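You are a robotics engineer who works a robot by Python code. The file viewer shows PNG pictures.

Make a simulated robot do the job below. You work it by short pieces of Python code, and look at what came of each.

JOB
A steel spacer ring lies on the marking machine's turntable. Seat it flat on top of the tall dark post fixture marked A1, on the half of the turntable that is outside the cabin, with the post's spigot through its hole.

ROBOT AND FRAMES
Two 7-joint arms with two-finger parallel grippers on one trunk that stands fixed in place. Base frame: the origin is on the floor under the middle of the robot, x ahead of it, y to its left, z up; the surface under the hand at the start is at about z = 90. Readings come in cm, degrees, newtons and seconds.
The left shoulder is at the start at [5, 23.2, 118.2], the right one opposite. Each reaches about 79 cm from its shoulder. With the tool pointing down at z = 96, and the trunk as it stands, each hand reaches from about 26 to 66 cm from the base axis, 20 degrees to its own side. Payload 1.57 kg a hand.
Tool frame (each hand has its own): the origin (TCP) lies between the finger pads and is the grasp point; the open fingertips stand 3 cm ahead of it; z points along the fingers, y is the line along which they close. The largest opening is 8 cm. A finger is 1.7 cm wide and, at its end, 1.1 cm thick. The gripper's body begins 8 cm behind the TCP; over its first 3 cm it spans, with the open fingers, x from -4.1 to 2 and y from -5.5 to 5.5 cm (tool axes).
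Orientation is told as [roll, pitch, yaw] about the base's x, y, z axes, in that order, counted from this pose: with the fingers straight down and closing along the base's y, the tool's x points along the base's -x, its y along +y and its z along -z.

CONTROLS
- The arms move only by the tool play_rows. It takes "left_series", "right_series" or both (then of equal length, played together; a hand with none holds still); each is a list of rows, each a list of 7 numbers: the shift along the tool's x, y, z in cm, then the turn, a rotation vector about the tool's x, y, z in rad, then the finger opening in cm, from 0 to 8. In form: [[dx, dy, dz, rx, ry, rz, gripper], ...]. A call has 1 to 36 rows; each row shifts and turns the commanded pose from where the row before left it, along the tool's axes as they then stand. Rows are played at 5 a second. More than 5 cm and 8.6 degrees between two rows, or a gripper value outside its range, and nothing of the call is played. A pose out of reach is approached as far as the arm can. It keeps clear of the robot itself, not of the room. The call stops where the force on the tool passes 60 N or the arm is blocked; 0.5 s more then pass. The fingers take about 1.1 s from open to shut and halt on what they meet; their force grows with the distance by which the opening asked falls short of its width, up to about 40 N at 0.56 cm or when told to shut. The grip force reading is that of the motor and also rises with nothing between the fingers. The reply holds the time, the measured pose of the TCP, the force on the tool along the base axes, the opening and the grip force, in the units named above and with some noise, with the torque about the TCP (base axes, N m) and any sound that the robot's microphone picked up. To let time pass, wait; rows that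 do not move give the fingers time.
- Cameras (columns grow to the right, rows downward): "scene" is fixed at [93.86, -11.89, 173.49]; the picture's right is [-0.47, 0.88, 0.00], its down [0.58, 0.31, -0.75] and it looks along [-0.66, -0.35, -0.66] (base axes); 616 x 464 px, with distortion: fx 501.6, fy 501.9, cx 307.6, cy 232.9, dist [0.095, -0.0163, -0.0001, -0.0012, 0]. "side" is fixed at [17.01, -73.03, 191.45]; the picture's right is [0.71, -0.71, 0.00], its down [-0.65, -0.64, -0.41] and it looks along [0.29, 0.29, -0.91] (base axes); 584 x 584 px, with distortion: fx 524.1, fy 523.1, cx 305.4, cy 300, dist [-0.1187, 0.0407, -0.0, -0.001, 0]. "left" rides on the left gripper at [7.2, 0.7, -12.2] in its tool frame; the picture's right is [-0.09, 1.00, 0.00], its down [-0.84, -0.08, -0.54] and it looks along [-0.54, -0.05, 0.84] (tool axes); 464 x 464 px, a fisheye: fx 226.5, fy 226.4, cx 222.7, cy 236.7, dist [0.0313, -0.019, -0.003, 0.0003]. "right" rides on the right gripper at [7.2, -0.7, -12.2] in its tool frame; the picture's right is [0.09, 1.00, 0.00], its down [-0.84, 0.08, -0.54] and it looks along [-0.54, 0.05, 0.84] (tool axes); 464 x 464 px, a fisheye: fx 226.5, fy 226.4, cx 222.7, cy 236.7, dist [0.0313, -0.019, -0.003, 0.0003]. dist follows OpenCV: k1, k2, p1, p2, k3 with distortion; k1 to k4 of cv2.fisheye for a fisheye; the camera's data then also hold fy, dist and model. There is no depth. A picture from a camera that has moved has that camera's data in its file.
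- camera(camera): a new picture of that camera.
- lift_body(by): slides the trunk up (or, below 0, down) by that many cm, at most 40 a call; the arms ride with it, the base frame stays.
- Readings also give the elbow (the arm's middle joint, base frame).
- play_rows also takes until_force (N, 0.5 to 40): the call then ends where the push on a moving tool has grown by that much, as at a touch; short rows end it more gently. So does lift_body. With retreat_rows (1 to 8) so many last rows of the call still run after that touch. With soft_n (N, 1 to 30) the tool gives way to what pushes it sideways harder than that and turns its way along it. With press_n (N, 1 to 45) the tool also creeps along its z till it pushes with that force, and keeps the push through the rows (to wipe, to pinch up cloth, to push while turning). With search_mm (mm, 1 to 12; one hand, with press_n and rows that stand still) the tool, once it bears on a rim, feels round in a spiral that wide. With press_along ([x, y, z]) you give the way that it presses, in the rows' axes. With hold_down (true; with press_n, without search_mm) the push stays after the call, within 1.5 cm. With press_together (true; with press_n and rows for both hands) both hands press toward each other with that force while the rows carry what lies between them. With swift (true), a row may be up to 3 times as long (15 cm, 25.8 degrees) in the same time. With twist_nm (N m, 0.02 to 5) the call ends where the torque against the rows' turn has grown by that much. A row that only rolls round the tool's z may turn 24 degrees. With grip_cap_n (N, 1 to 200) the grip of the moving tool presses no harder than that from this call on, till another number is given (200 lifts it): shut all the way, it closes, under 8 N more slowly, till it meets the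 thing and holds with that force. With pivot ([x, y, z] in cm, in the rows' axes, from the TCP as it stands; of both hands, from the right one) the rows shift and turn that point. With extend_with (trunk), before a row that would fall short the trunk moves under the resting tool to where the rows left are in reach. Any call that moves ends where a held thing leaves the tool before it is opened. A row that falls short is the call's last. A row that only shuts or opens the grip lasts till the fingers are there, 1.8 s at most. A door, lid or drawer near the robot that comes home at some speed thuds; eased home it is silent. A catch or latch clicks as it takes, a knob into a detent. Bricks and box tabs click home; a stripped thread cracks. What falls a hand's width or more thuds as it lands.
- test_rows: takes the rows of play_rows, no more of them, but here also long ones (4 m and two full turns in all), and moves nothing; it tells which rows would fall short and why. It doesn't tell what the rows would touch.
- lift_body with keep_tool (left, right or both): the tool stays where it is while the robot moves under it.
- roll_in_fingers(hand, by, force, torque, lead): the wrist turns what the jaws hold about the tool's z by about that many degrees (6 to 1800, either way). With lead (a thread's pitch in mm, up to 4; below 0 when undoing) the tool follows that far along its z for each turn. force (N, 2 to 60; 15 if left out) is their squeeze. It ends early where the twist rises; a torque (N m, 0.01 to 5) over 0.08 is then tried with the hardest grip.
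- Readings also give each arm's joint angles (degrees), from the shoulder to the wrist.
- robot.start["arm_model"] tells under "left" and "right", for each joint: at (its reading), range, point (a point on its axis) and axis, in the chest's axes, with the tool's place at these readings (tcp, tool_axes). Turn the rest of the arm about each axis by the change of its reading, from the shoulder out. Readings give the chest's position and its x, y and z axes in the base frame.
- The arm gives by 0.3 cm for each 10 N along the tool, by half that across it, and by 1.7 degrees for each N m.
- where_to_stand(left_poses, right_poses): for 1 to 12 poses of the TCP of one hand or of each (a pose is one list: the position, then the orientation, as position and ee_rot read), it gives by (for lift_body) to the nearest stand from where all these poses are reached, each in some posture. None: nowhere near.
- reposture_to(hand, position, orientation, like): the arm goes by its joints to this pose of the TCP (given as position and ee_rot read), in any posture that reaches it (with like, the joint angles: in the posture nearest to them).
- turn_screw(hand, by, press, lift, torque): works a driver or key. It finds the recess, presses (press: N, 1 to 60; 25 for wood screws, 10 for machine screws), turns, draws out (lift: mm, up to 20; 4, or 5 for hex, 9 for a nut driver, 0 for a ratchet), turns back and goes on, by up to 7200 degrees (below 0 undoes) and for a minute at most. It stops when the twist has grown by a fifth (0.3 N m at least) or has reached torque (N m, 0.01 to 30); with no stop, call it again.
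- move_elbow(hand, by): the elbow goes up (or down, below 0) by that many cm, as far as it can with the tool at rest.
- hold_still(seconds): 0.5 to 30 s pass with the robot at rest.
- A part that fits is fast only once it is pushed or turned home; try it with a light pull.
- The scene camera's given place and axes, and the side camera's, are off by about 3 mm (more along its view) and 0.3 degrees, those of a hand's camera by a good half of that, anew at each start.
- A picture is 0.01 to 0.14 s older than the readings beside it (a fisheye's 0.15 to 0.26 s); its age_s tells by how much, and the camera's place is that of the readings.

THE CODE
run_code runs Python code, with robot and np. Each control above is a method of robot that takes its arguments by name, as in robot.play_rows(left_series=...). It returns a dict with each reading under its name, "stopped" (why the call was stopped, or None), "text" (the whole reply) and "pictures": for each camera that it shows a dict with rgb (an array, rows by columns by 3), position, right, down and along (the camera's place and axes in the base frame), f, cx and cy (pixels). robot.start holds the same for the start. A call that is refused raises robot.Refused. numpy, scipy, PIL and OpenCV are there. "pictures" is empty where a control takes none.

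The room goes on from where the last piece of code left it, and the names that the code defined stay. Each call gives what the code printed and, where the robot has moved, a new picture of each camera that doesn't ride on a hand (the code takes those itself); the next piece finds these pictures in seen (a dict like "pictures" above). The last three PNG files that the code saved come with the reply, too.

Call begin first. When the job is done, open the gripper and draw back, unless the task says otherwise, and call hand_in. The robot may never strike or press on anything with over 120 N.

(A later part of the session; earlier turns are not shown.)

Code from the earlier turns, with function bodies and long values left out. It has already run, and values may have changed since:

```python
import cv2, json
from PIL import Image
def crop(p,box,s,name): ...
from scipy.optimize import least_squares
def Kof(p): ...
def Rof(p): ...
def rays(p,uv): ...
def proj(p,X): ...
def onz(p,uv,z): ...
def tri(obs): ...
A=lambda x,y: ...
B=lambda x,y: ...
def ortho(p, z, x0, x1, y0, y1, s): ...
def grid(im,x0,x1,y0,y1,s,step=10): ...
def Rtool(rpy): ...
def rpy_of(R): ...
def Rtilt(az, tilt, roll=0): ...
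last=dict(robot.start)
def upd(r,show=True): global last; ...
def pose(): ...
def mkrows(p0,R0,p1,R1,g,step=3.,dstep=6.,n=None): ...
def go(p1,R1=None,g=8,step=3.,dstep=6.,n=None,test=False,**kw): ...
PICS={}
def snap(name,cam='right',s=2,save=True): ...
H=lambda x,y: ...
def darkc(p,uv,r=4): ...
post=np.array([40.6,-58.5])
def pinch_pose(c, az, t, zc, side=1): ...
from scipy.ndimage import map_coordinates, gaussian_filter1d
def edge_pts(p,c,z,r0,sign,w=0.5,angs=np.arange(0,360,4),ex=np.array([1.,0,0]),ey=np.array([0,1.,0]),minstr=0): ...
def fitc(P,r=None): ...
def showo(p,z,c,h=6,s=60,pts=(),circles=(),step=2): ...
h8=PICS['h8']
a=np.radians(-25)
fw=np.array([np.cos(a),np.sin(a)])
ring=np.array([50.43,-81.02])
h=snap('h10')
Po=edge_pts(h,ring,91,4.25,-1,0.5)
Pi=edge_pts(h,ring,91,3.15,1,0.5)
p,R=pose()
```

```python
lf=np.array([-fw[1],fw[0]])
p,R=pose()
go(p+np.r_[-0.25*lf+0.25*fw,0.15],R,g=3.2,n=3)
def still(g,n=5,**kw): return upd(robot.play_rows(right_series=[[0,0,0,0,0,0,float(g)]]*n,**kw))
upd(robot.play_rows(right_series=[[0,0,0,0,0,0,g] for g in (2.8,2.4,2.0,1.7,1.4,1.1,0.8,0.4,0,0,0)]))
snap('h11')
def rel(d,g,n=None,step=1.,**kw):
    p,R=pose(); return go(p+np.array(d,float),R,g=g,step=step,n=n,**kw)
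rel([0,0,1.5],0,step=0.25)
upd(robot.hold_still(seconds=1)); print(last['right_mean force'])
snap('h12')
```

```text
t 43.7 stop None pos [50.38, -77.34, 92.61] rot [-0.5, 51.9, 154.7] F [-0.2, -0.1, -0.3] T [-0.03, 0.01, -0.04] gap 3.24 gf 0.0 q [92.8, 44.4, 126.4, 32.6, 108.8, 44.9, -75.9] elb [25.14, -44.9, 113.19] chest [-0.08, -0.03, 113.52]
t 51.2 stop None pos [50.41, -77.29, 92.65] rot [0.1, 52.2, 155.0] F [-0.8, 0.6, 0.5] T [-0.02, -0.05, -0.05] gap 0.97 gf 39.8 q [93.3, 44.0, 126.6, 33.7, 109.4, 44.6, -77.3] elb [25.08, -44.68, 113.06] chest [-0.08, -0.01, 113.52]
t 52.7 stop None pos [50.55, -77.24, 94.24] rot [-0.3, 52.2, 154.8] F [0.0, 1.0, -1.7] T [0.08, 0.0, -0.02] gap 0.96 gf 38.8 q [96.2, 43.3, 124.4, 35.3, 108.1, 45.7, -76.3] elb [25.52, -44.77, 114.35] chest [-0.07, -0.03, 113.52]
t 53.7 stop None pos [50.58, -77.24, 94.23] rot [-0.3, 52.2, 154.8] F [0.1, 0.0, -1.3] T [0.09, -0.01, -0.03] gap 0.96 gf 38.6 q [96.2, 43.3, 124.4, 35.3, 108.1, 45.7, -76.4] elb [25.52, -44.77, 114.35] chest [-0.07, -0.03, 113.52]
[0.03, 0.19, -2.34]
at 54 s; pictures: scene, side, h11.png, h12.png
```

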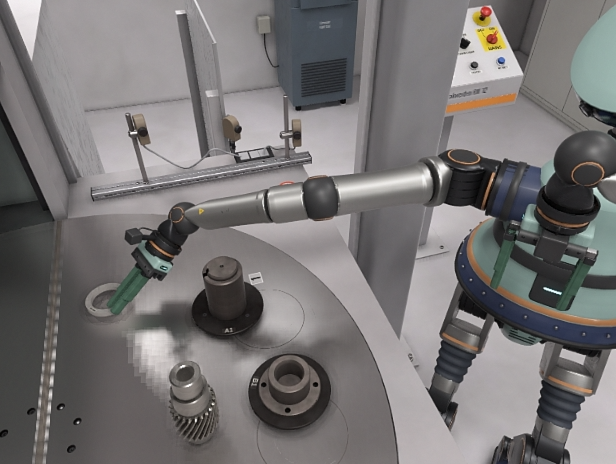

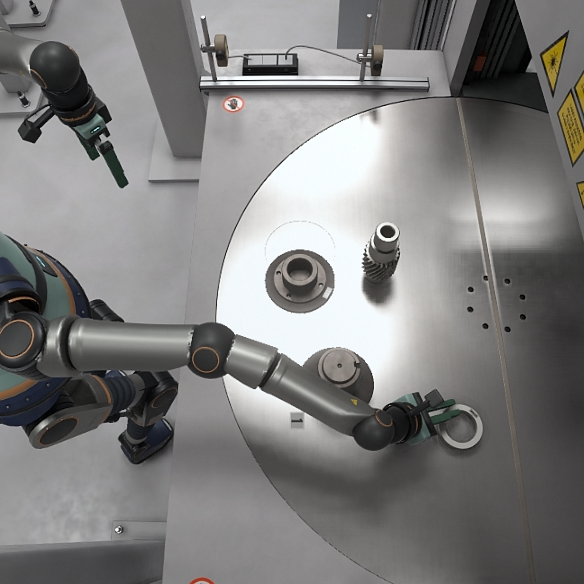

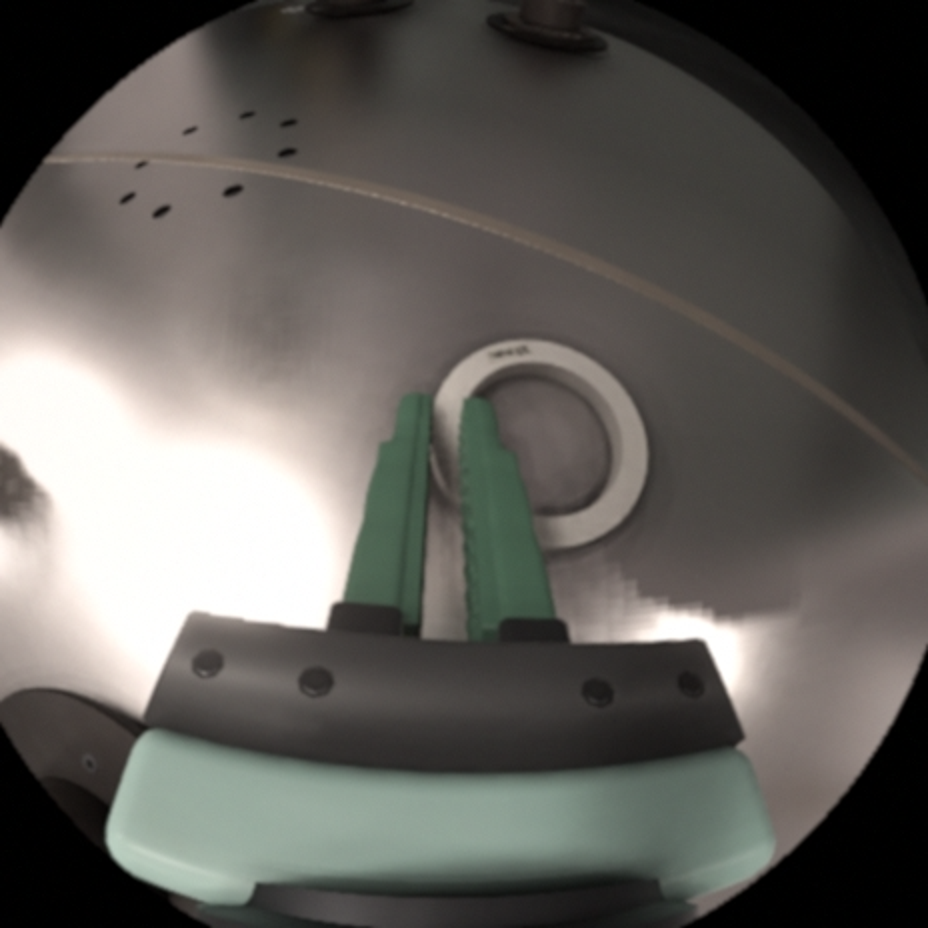

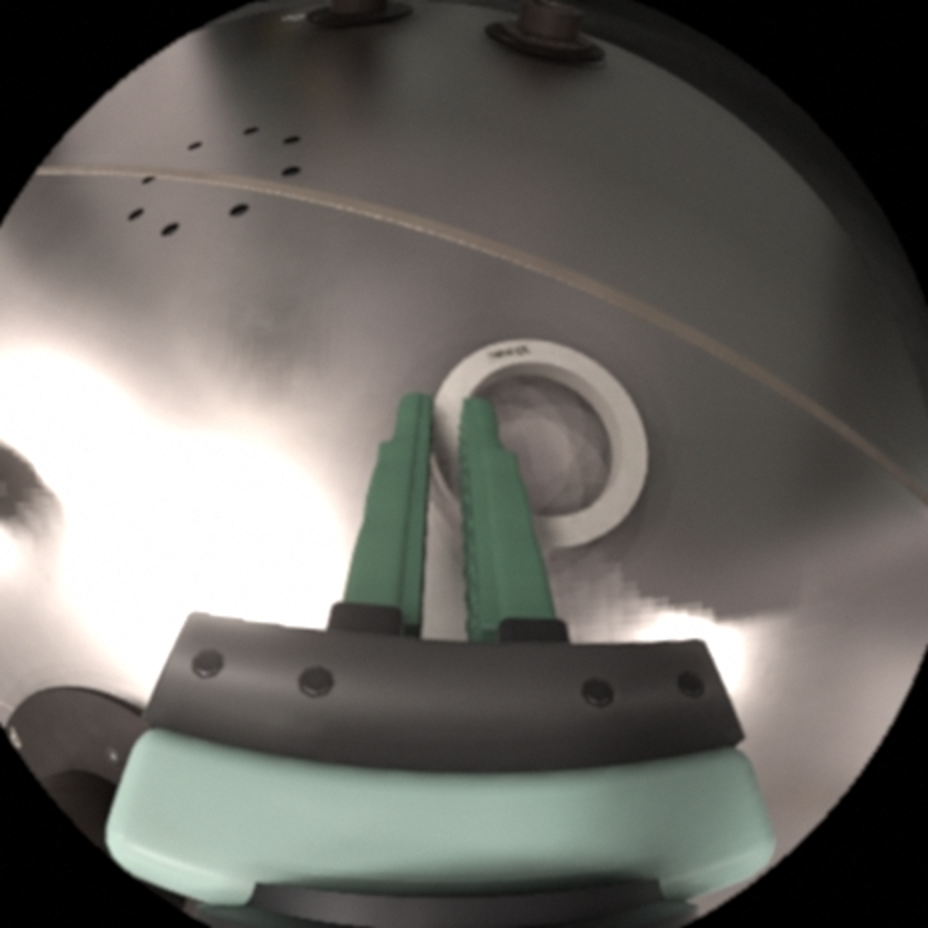

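```python
p,R=pose()
tgt=np.array([28.6,-69.0,94.4]); Rc=Rtilt(-25,52,180)
print(go(tgt,Rc,g=0,test=True,step=1))
go(tgt,Rc,g=0,step=0.8,until_force=8)
snap('h13')
```

```text
every row is in reach
t 63.5 stop None pos [28.46, -69.05, 94.35] rot [0.1, 51.9, 155.1] F [-0.7, 0.2, -1.9] T [0.13, 0.01, 0.03] gap 0.96 gf 39.0 q [122.7, 36.7, 108.7, 100.4, 120.2, 71.9, -127.4] elb [24.34, -42.25, 124.98] chest [0.07, -0.06, 113.49]
at 64 s; pictures: scene, side, h13.png
```

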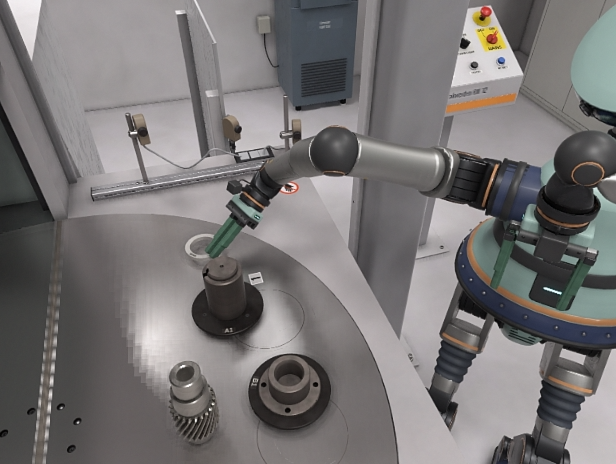

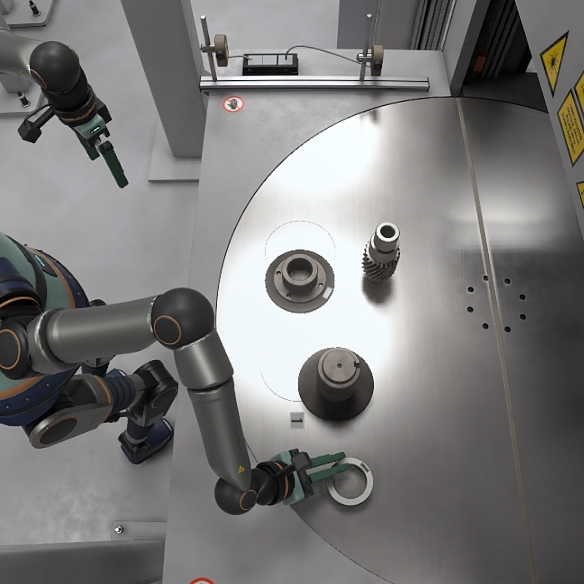

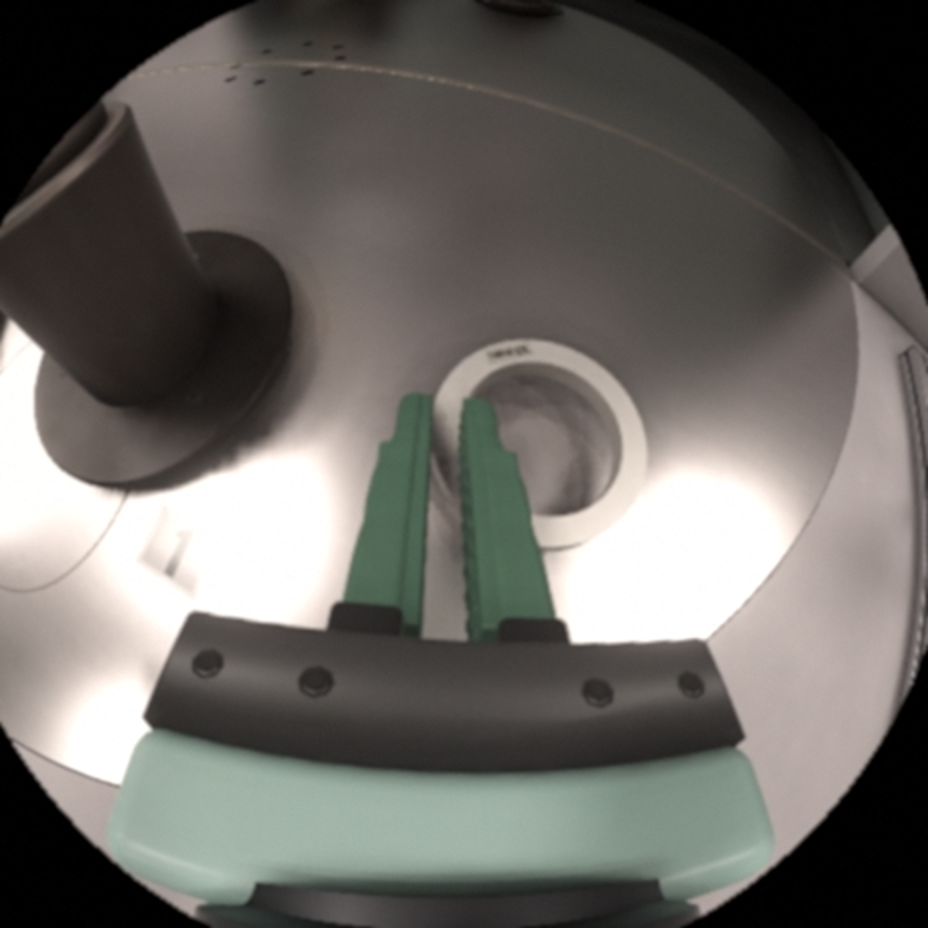

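```python
rel([0,0,-2.1],0,step=0.1,until_force=3)
upd(robot.hold_still(seconds=0.6)); print(last['right_mean force'])
```

```text
t 68.2 stop stopped in row 21 (right hand): the force on the tool changed by as much as was asked; the commanded pose now lies on the row's line, as far along as the tool got pos [28.52, -69.06, 92.8] rot [-0.1, 52.3, 155.1] F [0.8, 0.0, 0.1] T [0.01, -0.06, 0.04] gap 0.96 gf 39.1 q [121.0, 38.6, 111.5, 99.5, 122.0, 71.5, -129.5] elb [24.29, -43.25, 124.14] chest [0.05, -0.04, 113.48]
t 68.8 stop None pos [28.52, -69.06, 92.8] rot [-0.1, 52.3, 155.1] F [-0.2, -0.5, 1.0] T [0.04, -0.04, -0.01] gap 0.96 gf 39.1 q [121.0, 38.6, 111.5, 99.5, 122.0, 71.5, -129.5] elb [24.29, -43.25, 124.14] chest [0.06, -0.04, 113.49]
[0.11, 0.1, 0.37]
at 69 s; pictures: scene, side
```

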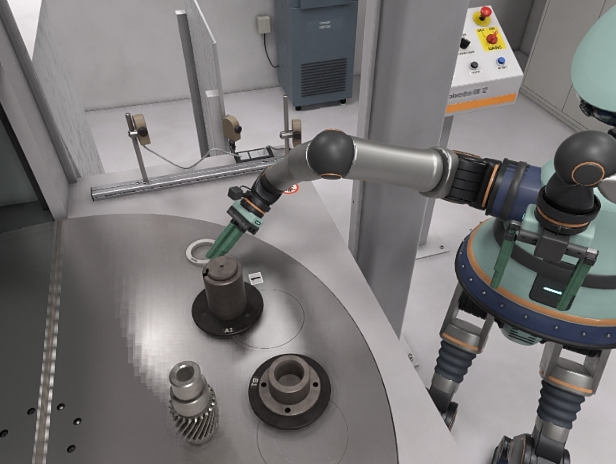

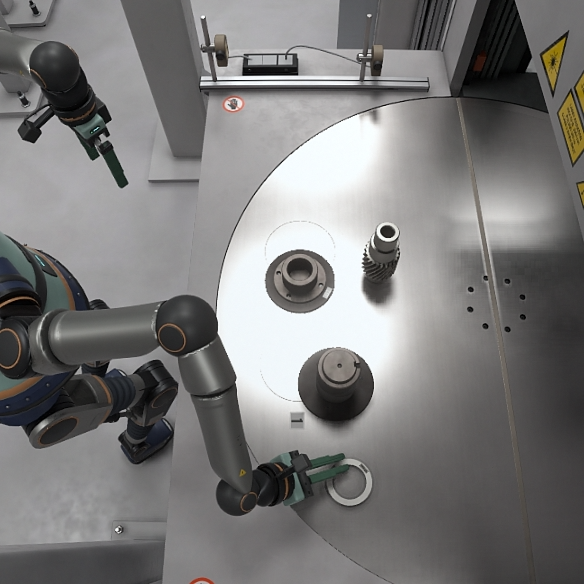

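```python
upd(robot.play_rows(right_series=[[0,0,0,0,0,0,g] for g in (1.0,1.5,3.0,3.0)]))
rel([0,0,6],3.0,step=1)
Rv=Rtool([0,0,145])
go([29,-69,100],Rv,g=3.0,step=1.5,dstep=4,until_force=8)
h=snap('h14')
c=np.array([28.5,-73.])
Po=edge_pts(h,c,91,4.25,-1,0.7); Pi=edge_pts(h,c,91,3.15,1,0.7)
print(fitc(Po),fitc(Pi))
Image.fromarray(showo(h,91,c,pts=(Po,Pi))).save('a.png')
```

```text
t 70.1 stop None pos [28.55, -69.06, 92.84] rot [0.1, 51.7, 155.2] F [-0.1, 0.4, 0.1] T [0.0, 0.02, -0.02] gap 3.0 gf 0.1 q [120.8, 38.2, 111.3, 99.4, 121.5, 71.2, -128.8] elb [24.23, -42.61, 124.12] chest [0.06, -0.04, 113.49]
t 71.7 stop None pos [28.37, -69.0, 98.71] rot [0.1, 51.5, 155.1] F [-0.1, -0.5, -0.3] T [0.0, 0.0, 0.01] gap 3.0 gf 0.0 q [125.0, 32.9, 103.2, 101.5, 116.9, 73.8, -122.4] elb [24.57, -40.91, 127.3] chest [0.06, 0.04, 114.22]
t 74.9 stop None pos [29.18, -69.15, 99.91] rot [0.0, 0.2, 145.1] F [0.8, 0.7, -0.9] T [-0.02, 0.0, 0.02] gap 3.0 gf 0.1 q [107.5, 31.9, 91.8, 60.0, 71.8, 87.7, -56.4] elb [27.56, -40.19, 121.24] chest [0.07, 0.0, 114.22]
(array([ 28.637, -73.114,   4.261]), np.float64(0.022), 82) (array([ 28.644, -73.126,   3.155]), np.float64(0.009), 83)
at 75 s; pictures: scene, side, h14.png, a.png
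```

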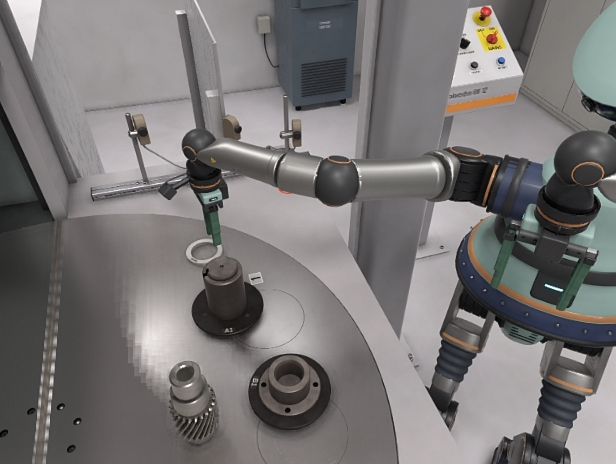

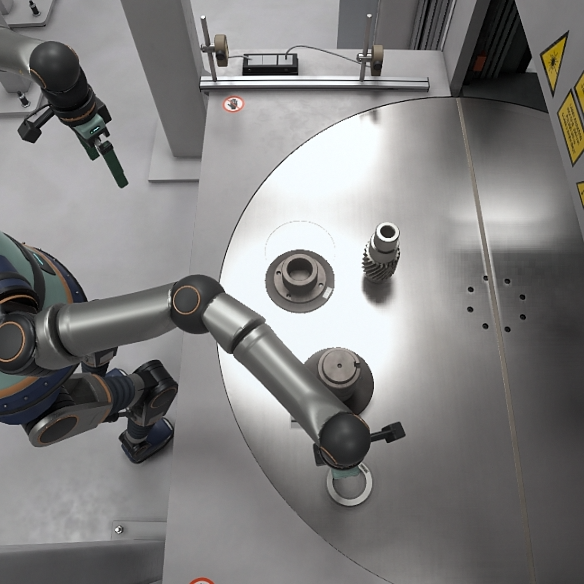

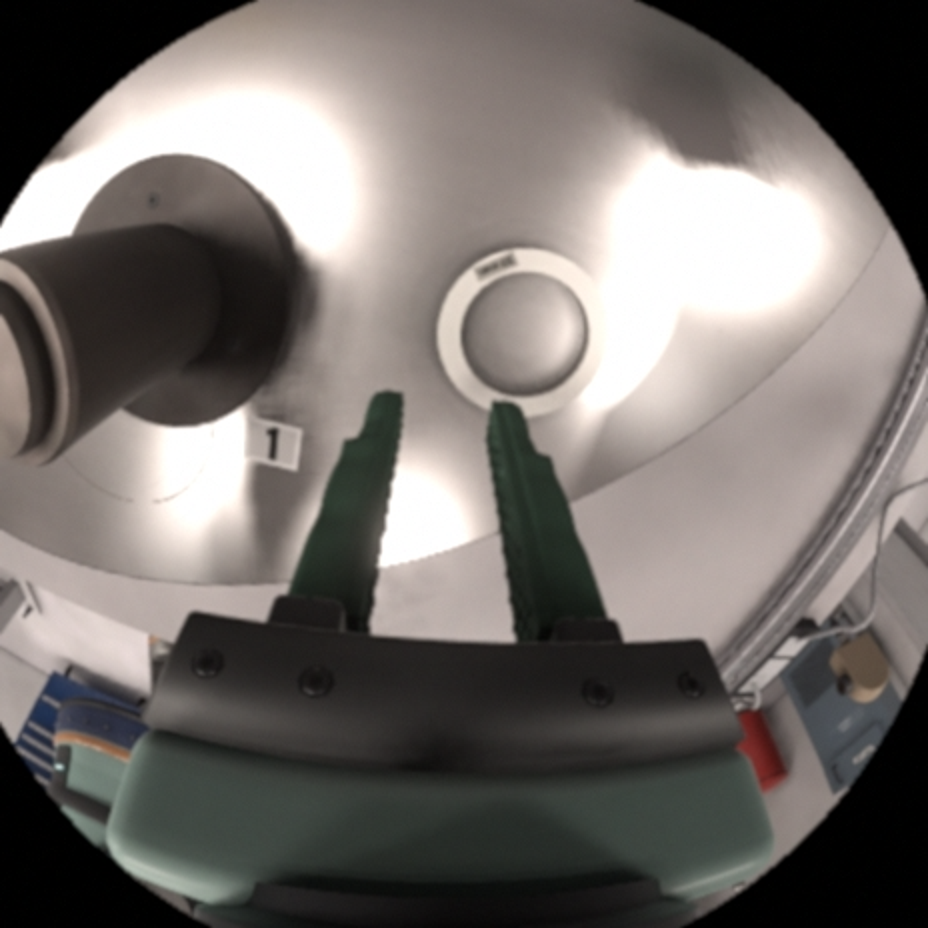

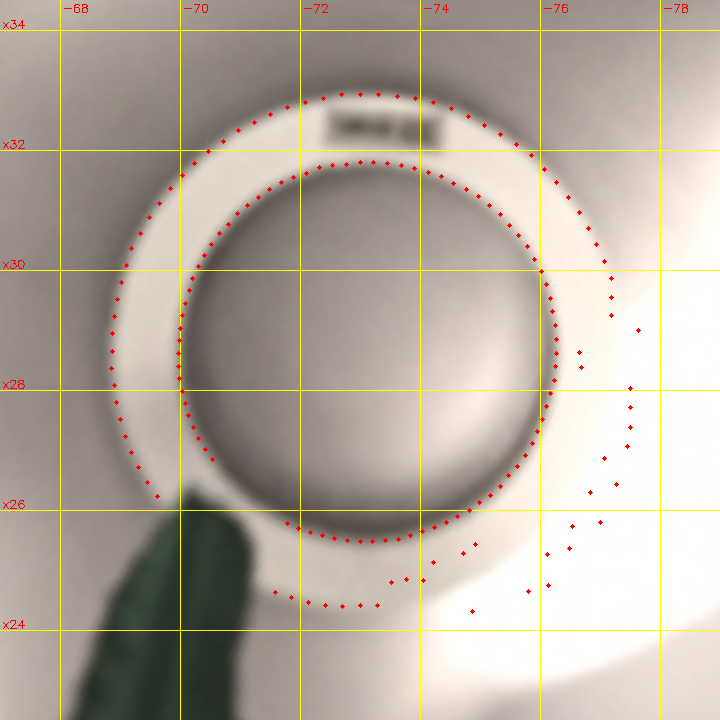

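```python
ring=np.array([28.64,-73.12]); a=np.radians(-35); fw=np.array([np.cos(a),np.sin(a)]); lf=np.array([-fw[1],fw[0]])
w=ring+3.7*lf
go([*w,95.2],Rv,g=0.3,step=1)
upd(robot.hold_still(seconds=1))
go([*w,93.2],Rv,g=0.3,step=0.08,until_force=2.5)
upd(robot.hold_still(seconds=0.6)); print('RING TOP',last['right_position'],last['right_mean force'])
snap('h15')
rel([0,0,16],0.3,step=2)
go([*post,109],Rv,g=0.3,step=2)
snap('h16')
```

```text
t 76.4 stop None pos [30.77, -69.95, 95.29] rot [0.0, 0.2, 145.1] F [0.0, -0.4, -0.2] T [-0.01, 0.0, -0.05] gap 0.2 gf 0.0 q [101.5, 34.6, 97.6, 54.8, 74.3, 83.9, -53.1] elb [27.51, -41.57, 118.56] chest [0.06, 0.02, 114.22]
t 77.4 stop None pos [30.77, -69.94, 95.32] rot [0.0, 0.3, 145.1] F [-0.5, -0.8, 0.0] T [-0.01, -0.04, -0.01] gap 0.2 gf 0.1 q [101.6, 34.5, 97.5, 54.9, 74.3, 83.9, -53.1] elb [27.96, -41.51, 118.56] chest [0.06, 0.02, 114.22]
t 81.7 stop stopped in row 19 (right hand): the force on the tool changed by as much as was asked; the commanded pose now lies on the row's line, as far along as the tool got pos [30.79, -70.03, 93.98] rot [-0.2, -0.1, 145.2] F [-0.5, 0.6, 0.2] T [0.01, 0.02, -0.02] gap 0.2 gf 0.1 q [100.0, 35.5, 99.0, 53.6, 74.7, 83.3, -52.6] elb [27.63, -41.84, 117.83] chest [0.06, 0.03, 114.21]
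t 82.3 stop None pos [30.79, -70.03, 93.98] rot [-0.2, -0.1, 145.2] F [-0.7, 0.1, -0.2] T [0.0, -0.03, 0.07] gap 0.2 gf 0.0 q [100.0, 35.5, 99.0, 53.6, 74.7, 83.3, -52.6] elb [27.63, -41.84, 117.83] chest [0.06, 0.02, 114.22]
RING TOP [30.79, -70.03, 93.98] [0.19, 0.03, 0.31]
t 84.5 stop None pos [30.69, -70.07, 109.89] rot [-0.2, -0.1, 145.2] F [-0.4, -0.3, 0.7] T [0.02, 0.01, 0.02] gap 0.2 gf 0.1 q [118.7, 37.9, 82.9, 38.9, 67.3, 100.6, -45.3] elb [24.05, -42.85, 125.3] chest [0.07, 0.01, 114.22]
t 86.5 stop None pos [40.61, -58.35, 109.13] rot [0.0, 0.0, 144.8] F [0.3, -0.8, -0.5] T [0.01, -0.03, 0.01] gap 0.2 gf 0.2 q [112.2, 13.3, 87.1, 58.6, 70.2, 99.1, -38.8] elb [31.25, -32.05, 124.81] chest [0.06, 0.01, 114.22]
at 86 s; pictures: scene, side, h15.png, h16.png
```

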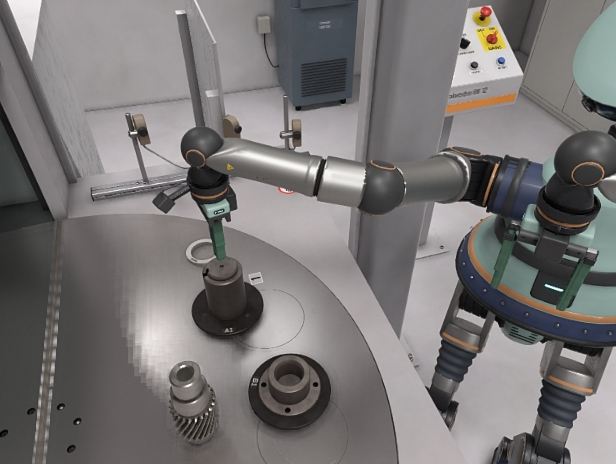

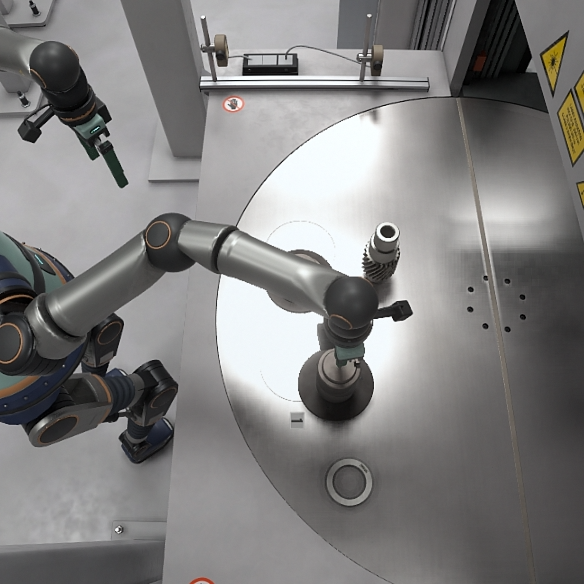

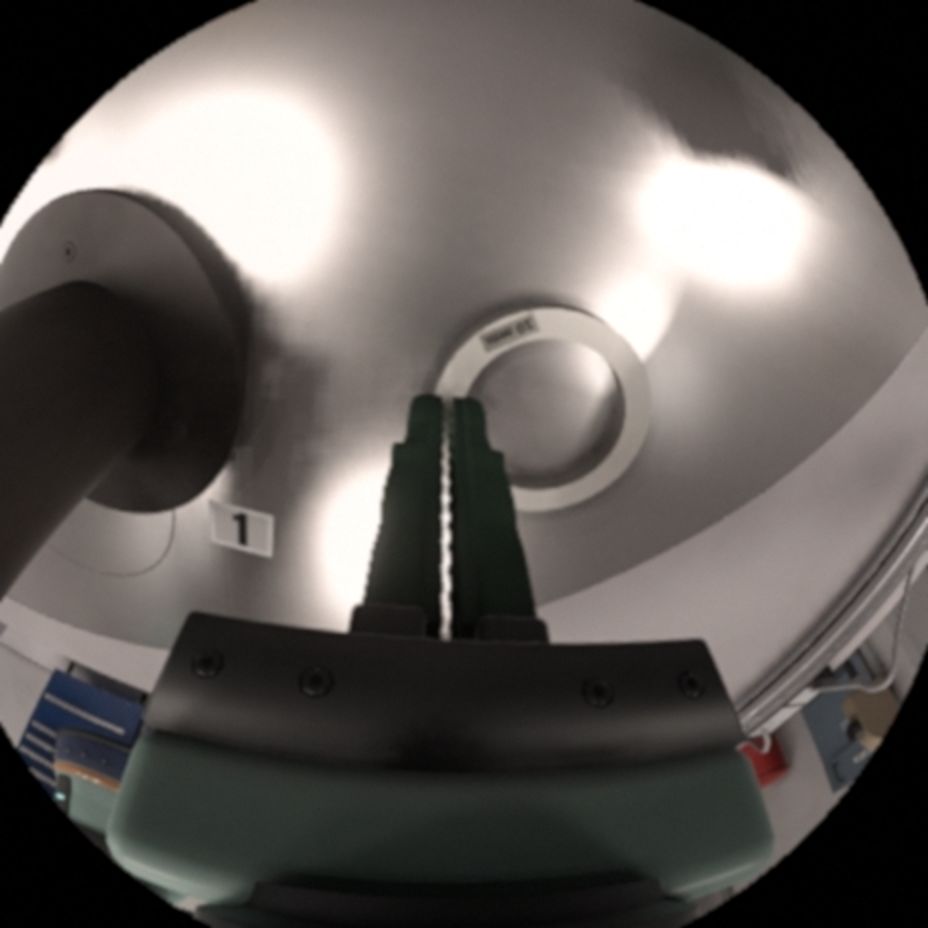

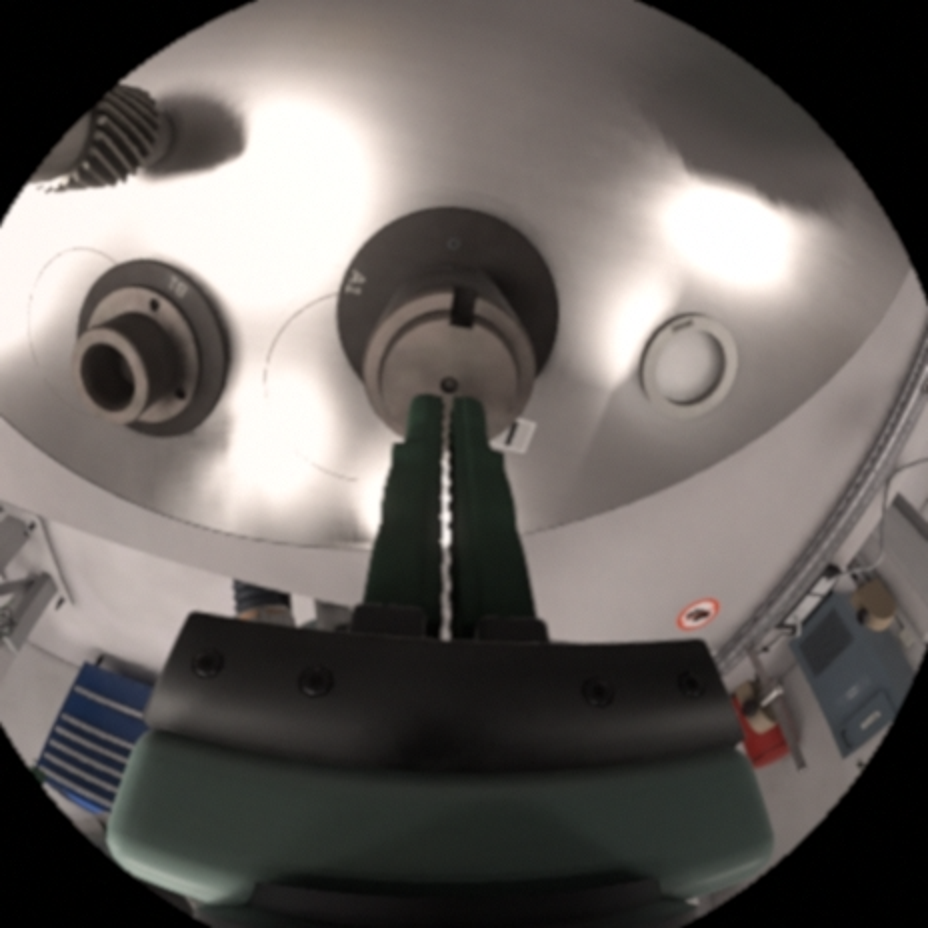

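```python
w=post+3.7*lf
go([*w,107.5],Rv,g=4,step=1)
upd(robot.hold_still(seconds=1))
snap('h17',save=False)
go([*w,105],Rv,g=4,step=0.08,until_force=2.5)
upd(robot.hold_still(seconds=0.6)); print('SPIGOT TOP',last['right_position'],last['right_mean force'])
h=snap('h18')
zt=last['right_position'][2]-3
rel([0,0,1.5],8,step=0.3)
upd(robot.hold_still(seconds=1))
h=snap('h19')
Image.fromarray(np.hstack([showo(PICS[k],zt,post,h=5,s=70,step=1) for k in ('h18','h19')])).save('a.png')
```

```text
t 87.7 stop None pos [42.79, -55.54, 107.33] rot [0.0, 0.0, 144.7] F [1.0, 0.1, -0.3] T [0.01, 0.01, -0.03] gap 4.01 gf 0.1 q [109.6, 8.1, 88.8, 62.4, 71.9, 97.5, -36.6] elb [32.09, -29.57, 123.91] chest [0.07, 0.03, 114.22]
t 88.7 stop None pos [42.78, -55.56, 107.35] rot [-0.1, 0.0, 144.8] F [-0.4, 0.9, -0.6] T [-0.01, 0.03, 0.0] gap 4.01 gf 0.2 q [109.7, 8.1, 88.8, 62.3, 71.9, 97.5, -36.6] elb [32.17, -29.36, 123.99] chest [0.06, 0.02, 114.22]
t 93.0 stop stopped in row 19 (right hand): the force on the tool changed by as much as was asked; the commanded pose now lies on the row's line, as far along as the tool got pos [42.82, -55.58, 106.3] rot [0.0, -0.1, 145.3] F [0.2, 0.5, 0.6] T [-0.04, 0.0, 0.01] gap 4.01 gf 0.1 q [108.6, 7.9, 89.6, 63.2, 72.5, 96.3, -37.5] elb [32.5, -29.11, 123.4] chest [0.06, 0.02, 114.21]
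t 93.6 stop None pos [42.82, -55.59, 106.3] rot [0.0, 0.0, 145.1] F [1.0, 0.5, 0.2] T [0.01, 0.02, -0.01] gap 4.01 gf 0.0 q [108.6, 7.9, 89.6, 63.2, 72.5, 96.3, -37.4] elb [32.5, -29.11, 123.4] chest [0.06, 0.02, 114.22]
SPIGOT TOP [42.82, -55.59, 106.3] [0.18, 0.07, 0.26]
t 94.9 stop None pos [42.85, -55.55, 107.78] rot [-0.1, 0.0, 145.3] F [-0.1, -0.4, 0.2] T [0.03, 0.0, 0.04] gap 8.0 gf 0.1 q [110.0, 8.4, 88.6, 61.4, 71.8, 97.9, -36.6] elb [32.22, -29.42, 124.29] chest [0.06, 0.02, 114.22]
t 95.9 stop None pos [42.85, -55.55, 107.74] rot [-0.1, 0.0, 145.2] F [-0.1, -0.1, 0.4] T [-0.01, 0.01, 0.0] gap 8.0 gf 0.0 q [110.0, 8.4, 88.7, 61.5, 71.8, 97.9, -36.6] elb [32.22, -29.42, 124.29] chest [0.06, 0.02, 114.22]
at 96 s; pictures: scene, side, h18.png, h19.png, a.png
```

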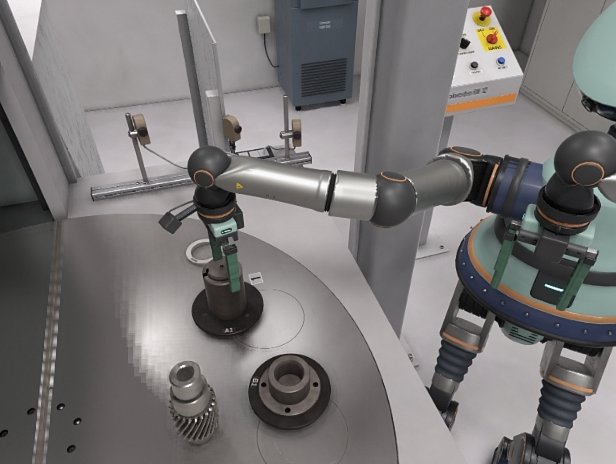

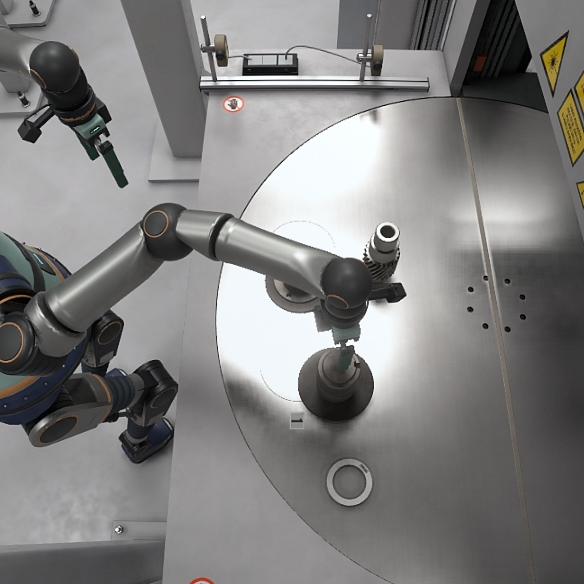

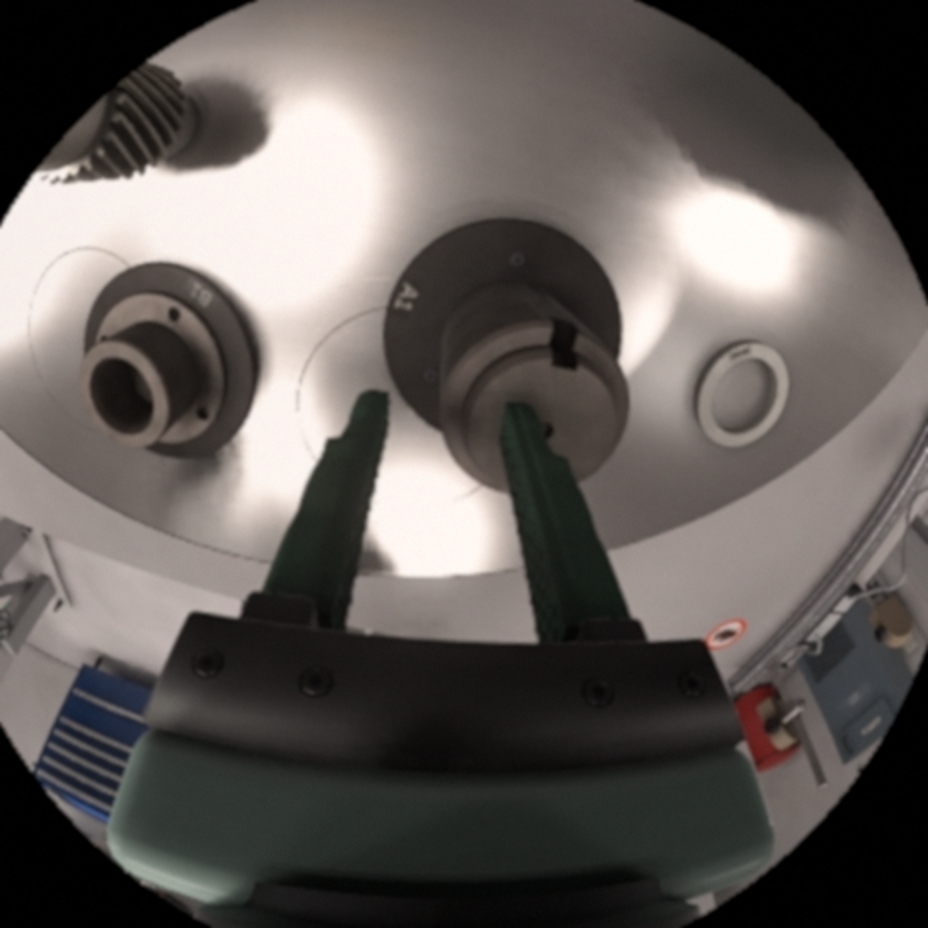

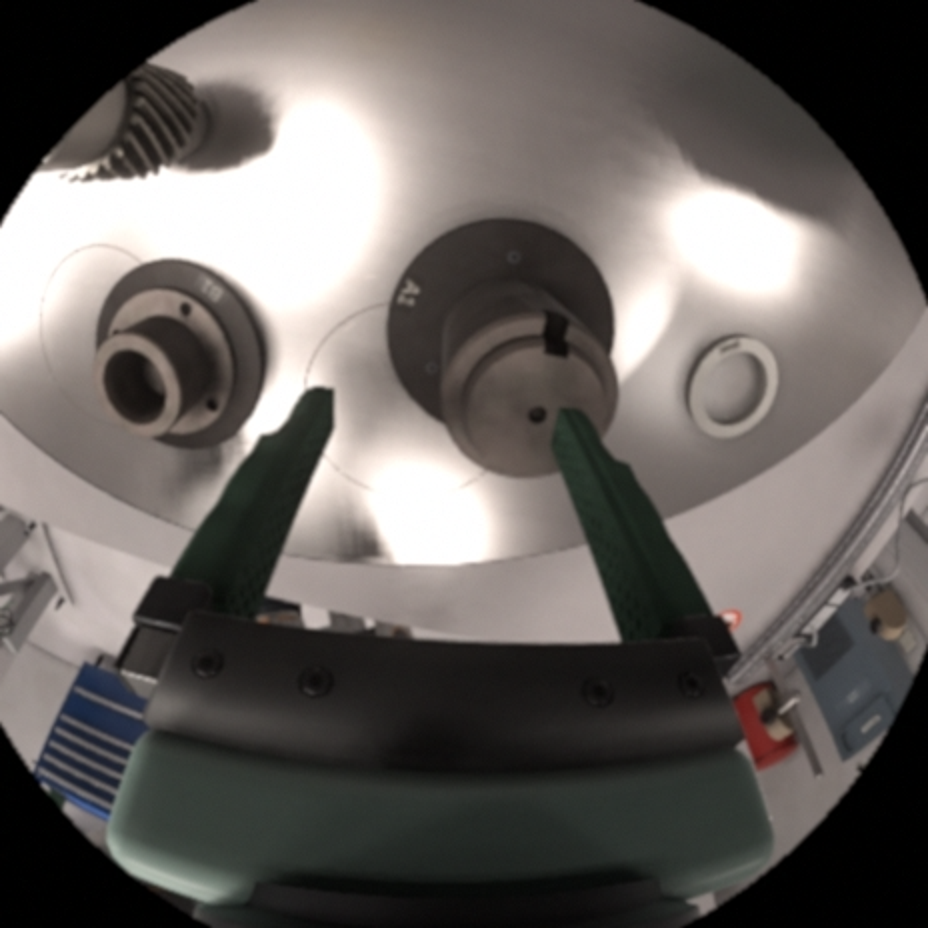

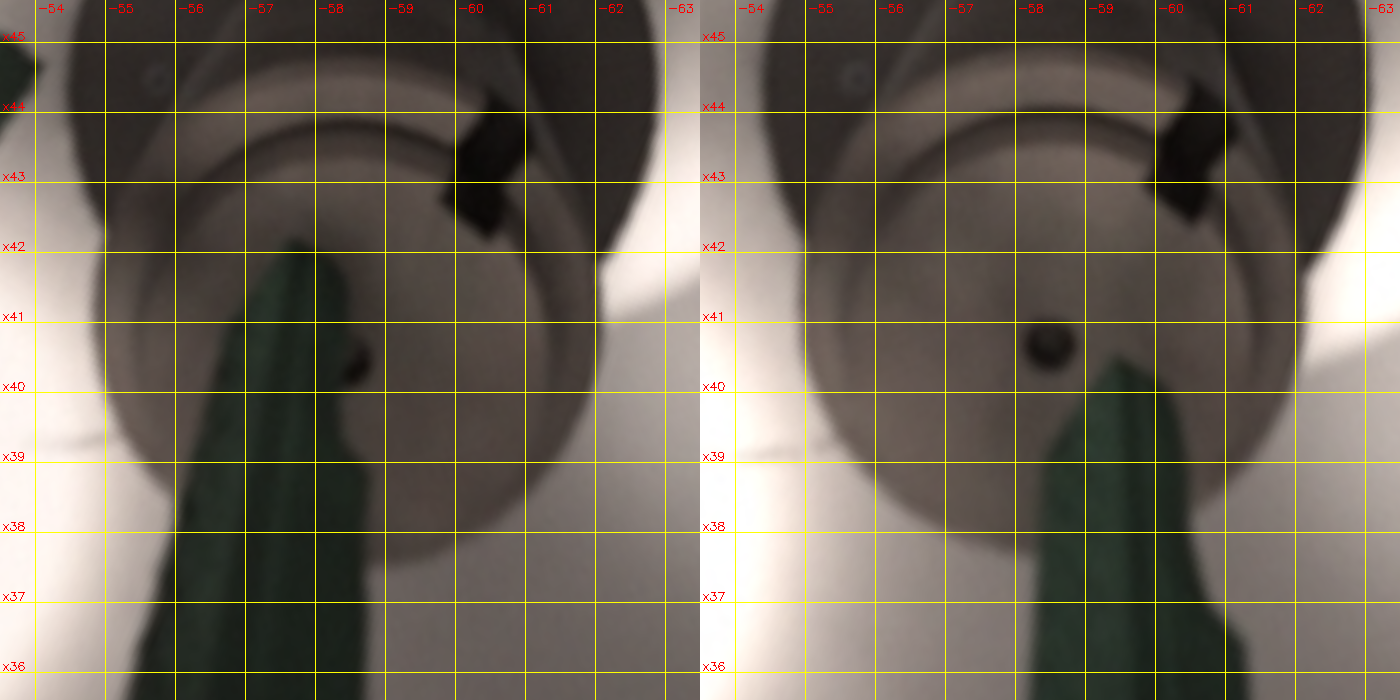

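```python
rel([0,0,2.5],3,step=1)
w=ring+3.7*lf
go([*w,110],Rv,g=3,step=2)
go([*w,95.0],Rv,g=3,step=1.5)
upd(robot.hold_still(seconds=0.6))
h=snap('h20')
Po=edge_pts(h,ring,91,4.25,-1,0.4); Pi=edge_pts(h,ring,91,3.15,1,0.4)
print(fitc(Po),fitc(Pi))
Image.fromarray(showo(h,91,ring,pts=(Po,Pi))).save('a.png')
```

```text
t 96.9 stop None pos [42.82, -55.81, 110.18] rot [-0.1, 0.1, 145.3] F [0.3, 0.1, 0.4] T [-0.02, 0.01, -0.03] gap 3.02 gf 0.0 q [112.4, 9.7, 87.1, 57.7, 70.5, 100.7, -35.1] elb [31.49, -30.25, 125.24] chest [0.06, 0.02, 114.22]
t 99.4 stop None pos [30.64, -69.82, 110.15] rot [-0.2, -0.1, 144.7] F [-0.2, -0.3, 0.0] T [-0.02, 0.01, 0.02] gap 3.02 gf 0.1 q [118.9, 37.7, 82.6, 39.2, 67.2, 100.7, -45.2] elb [24.16, -42.9, 125.28] chest [0.06, 0.03, 114.22]
t 102.0 stop None pos [30.73, -70.18, 95.03] rot [0.2, -0.2, 145.3] F [0.5, -0.6, -0.2] T [-0.02, 0.01, 0.02] gap 3.02 gf 0.2 q [100.8, 35.4, 97.8, 53.0, 73.9, 84.2, -52.2] elb [27.57, -42.12, 118.39] chest [0.05, 0.03, 114.22]
t 102.6 stop None pos [30.73, -70.19, 95.02] rot [0.2, -0.2, 145.3] F [-0.5, 0.0, 0.3] T [0.02, -0.06, 0.02] gap 3.02 gf 0.1 q [100.8, 35.4, 97.8, 53.0, 73.9, 84.2, -52.2] elb [27.57, -42.12, 118.39] chest [0.06, 0.02, 114.22]
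(array([ 28.863, -73.119,   4.259]), np.float64(0.015), 68) (array([ 28.857, -73.113,   3.168]), np.float64(0.01), 72)
at 103 s; pictures: scene, side, h20.png, a.png
```

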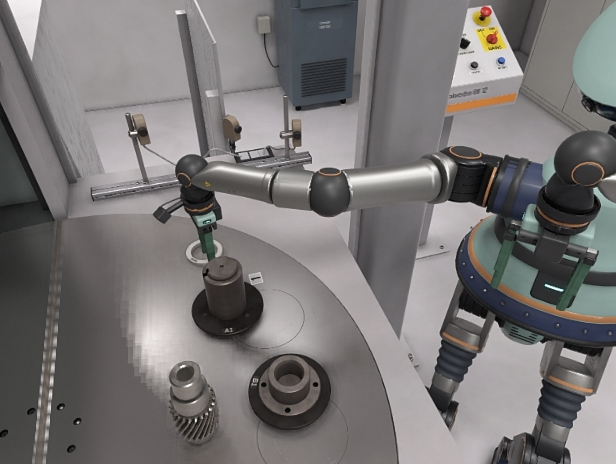

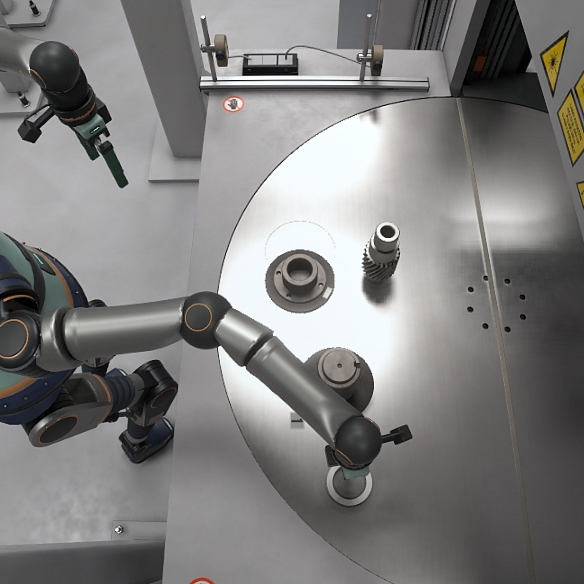

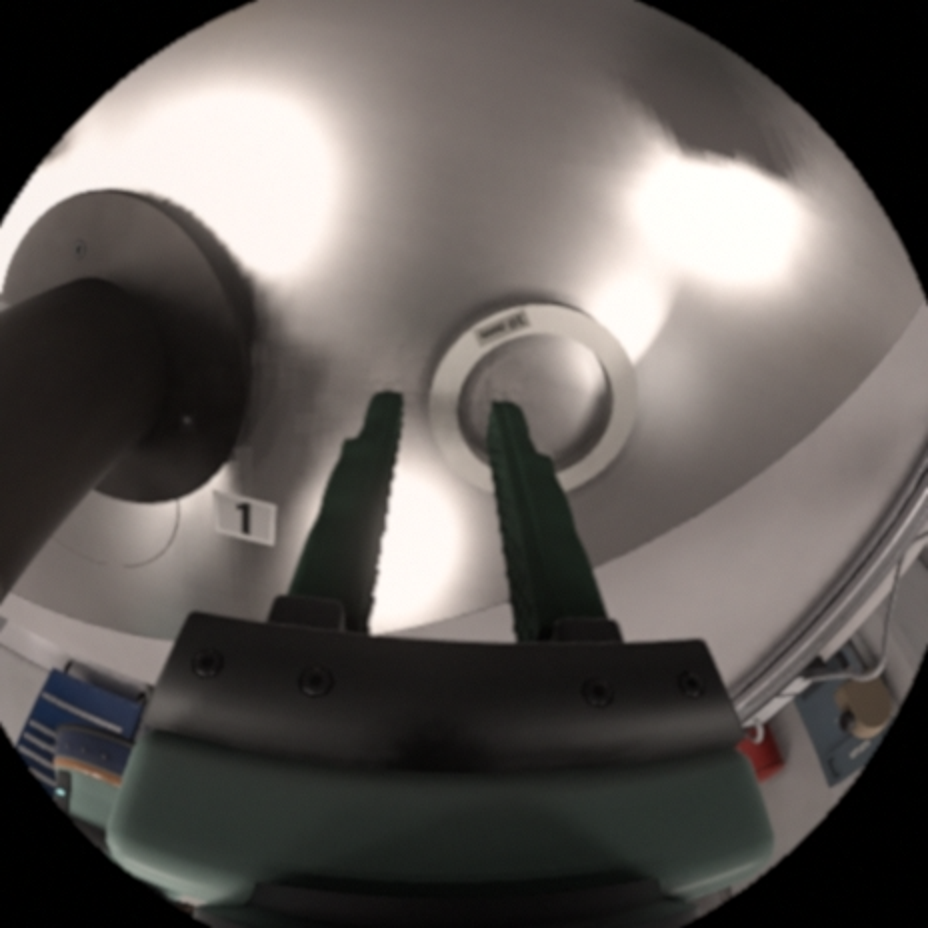

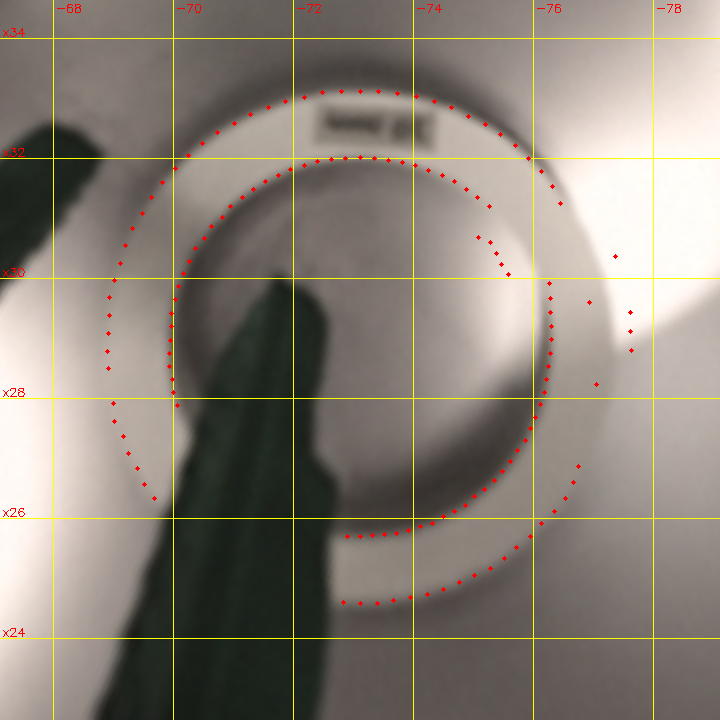

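```python
ring=np.array([28.86,-73.12]); w=ring+3.66*lf
go([*w,93.42],Rv,g=3,step=0.2,until_force=3)
upd(robot.hold_still(seconds=0.6))
h=snap('h21',save=False)
Po=edge_pts(h,ring,91,4.25,-1,0.4); Pi=edge_pts(h,ring,91,3.15,1,0.4)
print(fitc(Po),fitc(Pi))
c=fitc(Pi)[0][:2]; d=pose()[0][:2]-c; print('lat',d@lf,'fw',d@fw)
```

```text
t 104.6 stop None pos [30.86, -70.03, 93.27] rot [0.2, 0.4, 145.2] F [-0.6, -0.1, 0.6] T [-0.04, -0.02, 0.0] gap 3.02 gf 0.1 q [99.2, 35.4, 99.8, 53.5, 75.1, 82.2, -52.5] elb [27.71, -41.89, 117.3] chest [0.06, 0.02, 114.22]
t 105.2 stop None pos [30.84, -70.04, 93.27] rot [0.2, 0.4, 145.2] F [-0.1, -1.0, 0.2] T [-0.01, 0.01, -0.01] gap 3.02 gf 0.1 q [99.2, 35.4, 99.8, 53.5, 75.1, 82.2, -52.5] elb [27.71, -41.89, 117.3] chest [0.06, 0.02, 114.22]
(array([ 28.66 , -73.184,   4.305]), np.float64(0.014), 64) (array([ 28.663, -73.187,   3.197]), np.float64(0.009), 74)
lat 3.826547385313677 fw -0.02175104477960203
at 105 s; pictures: scene, side
```

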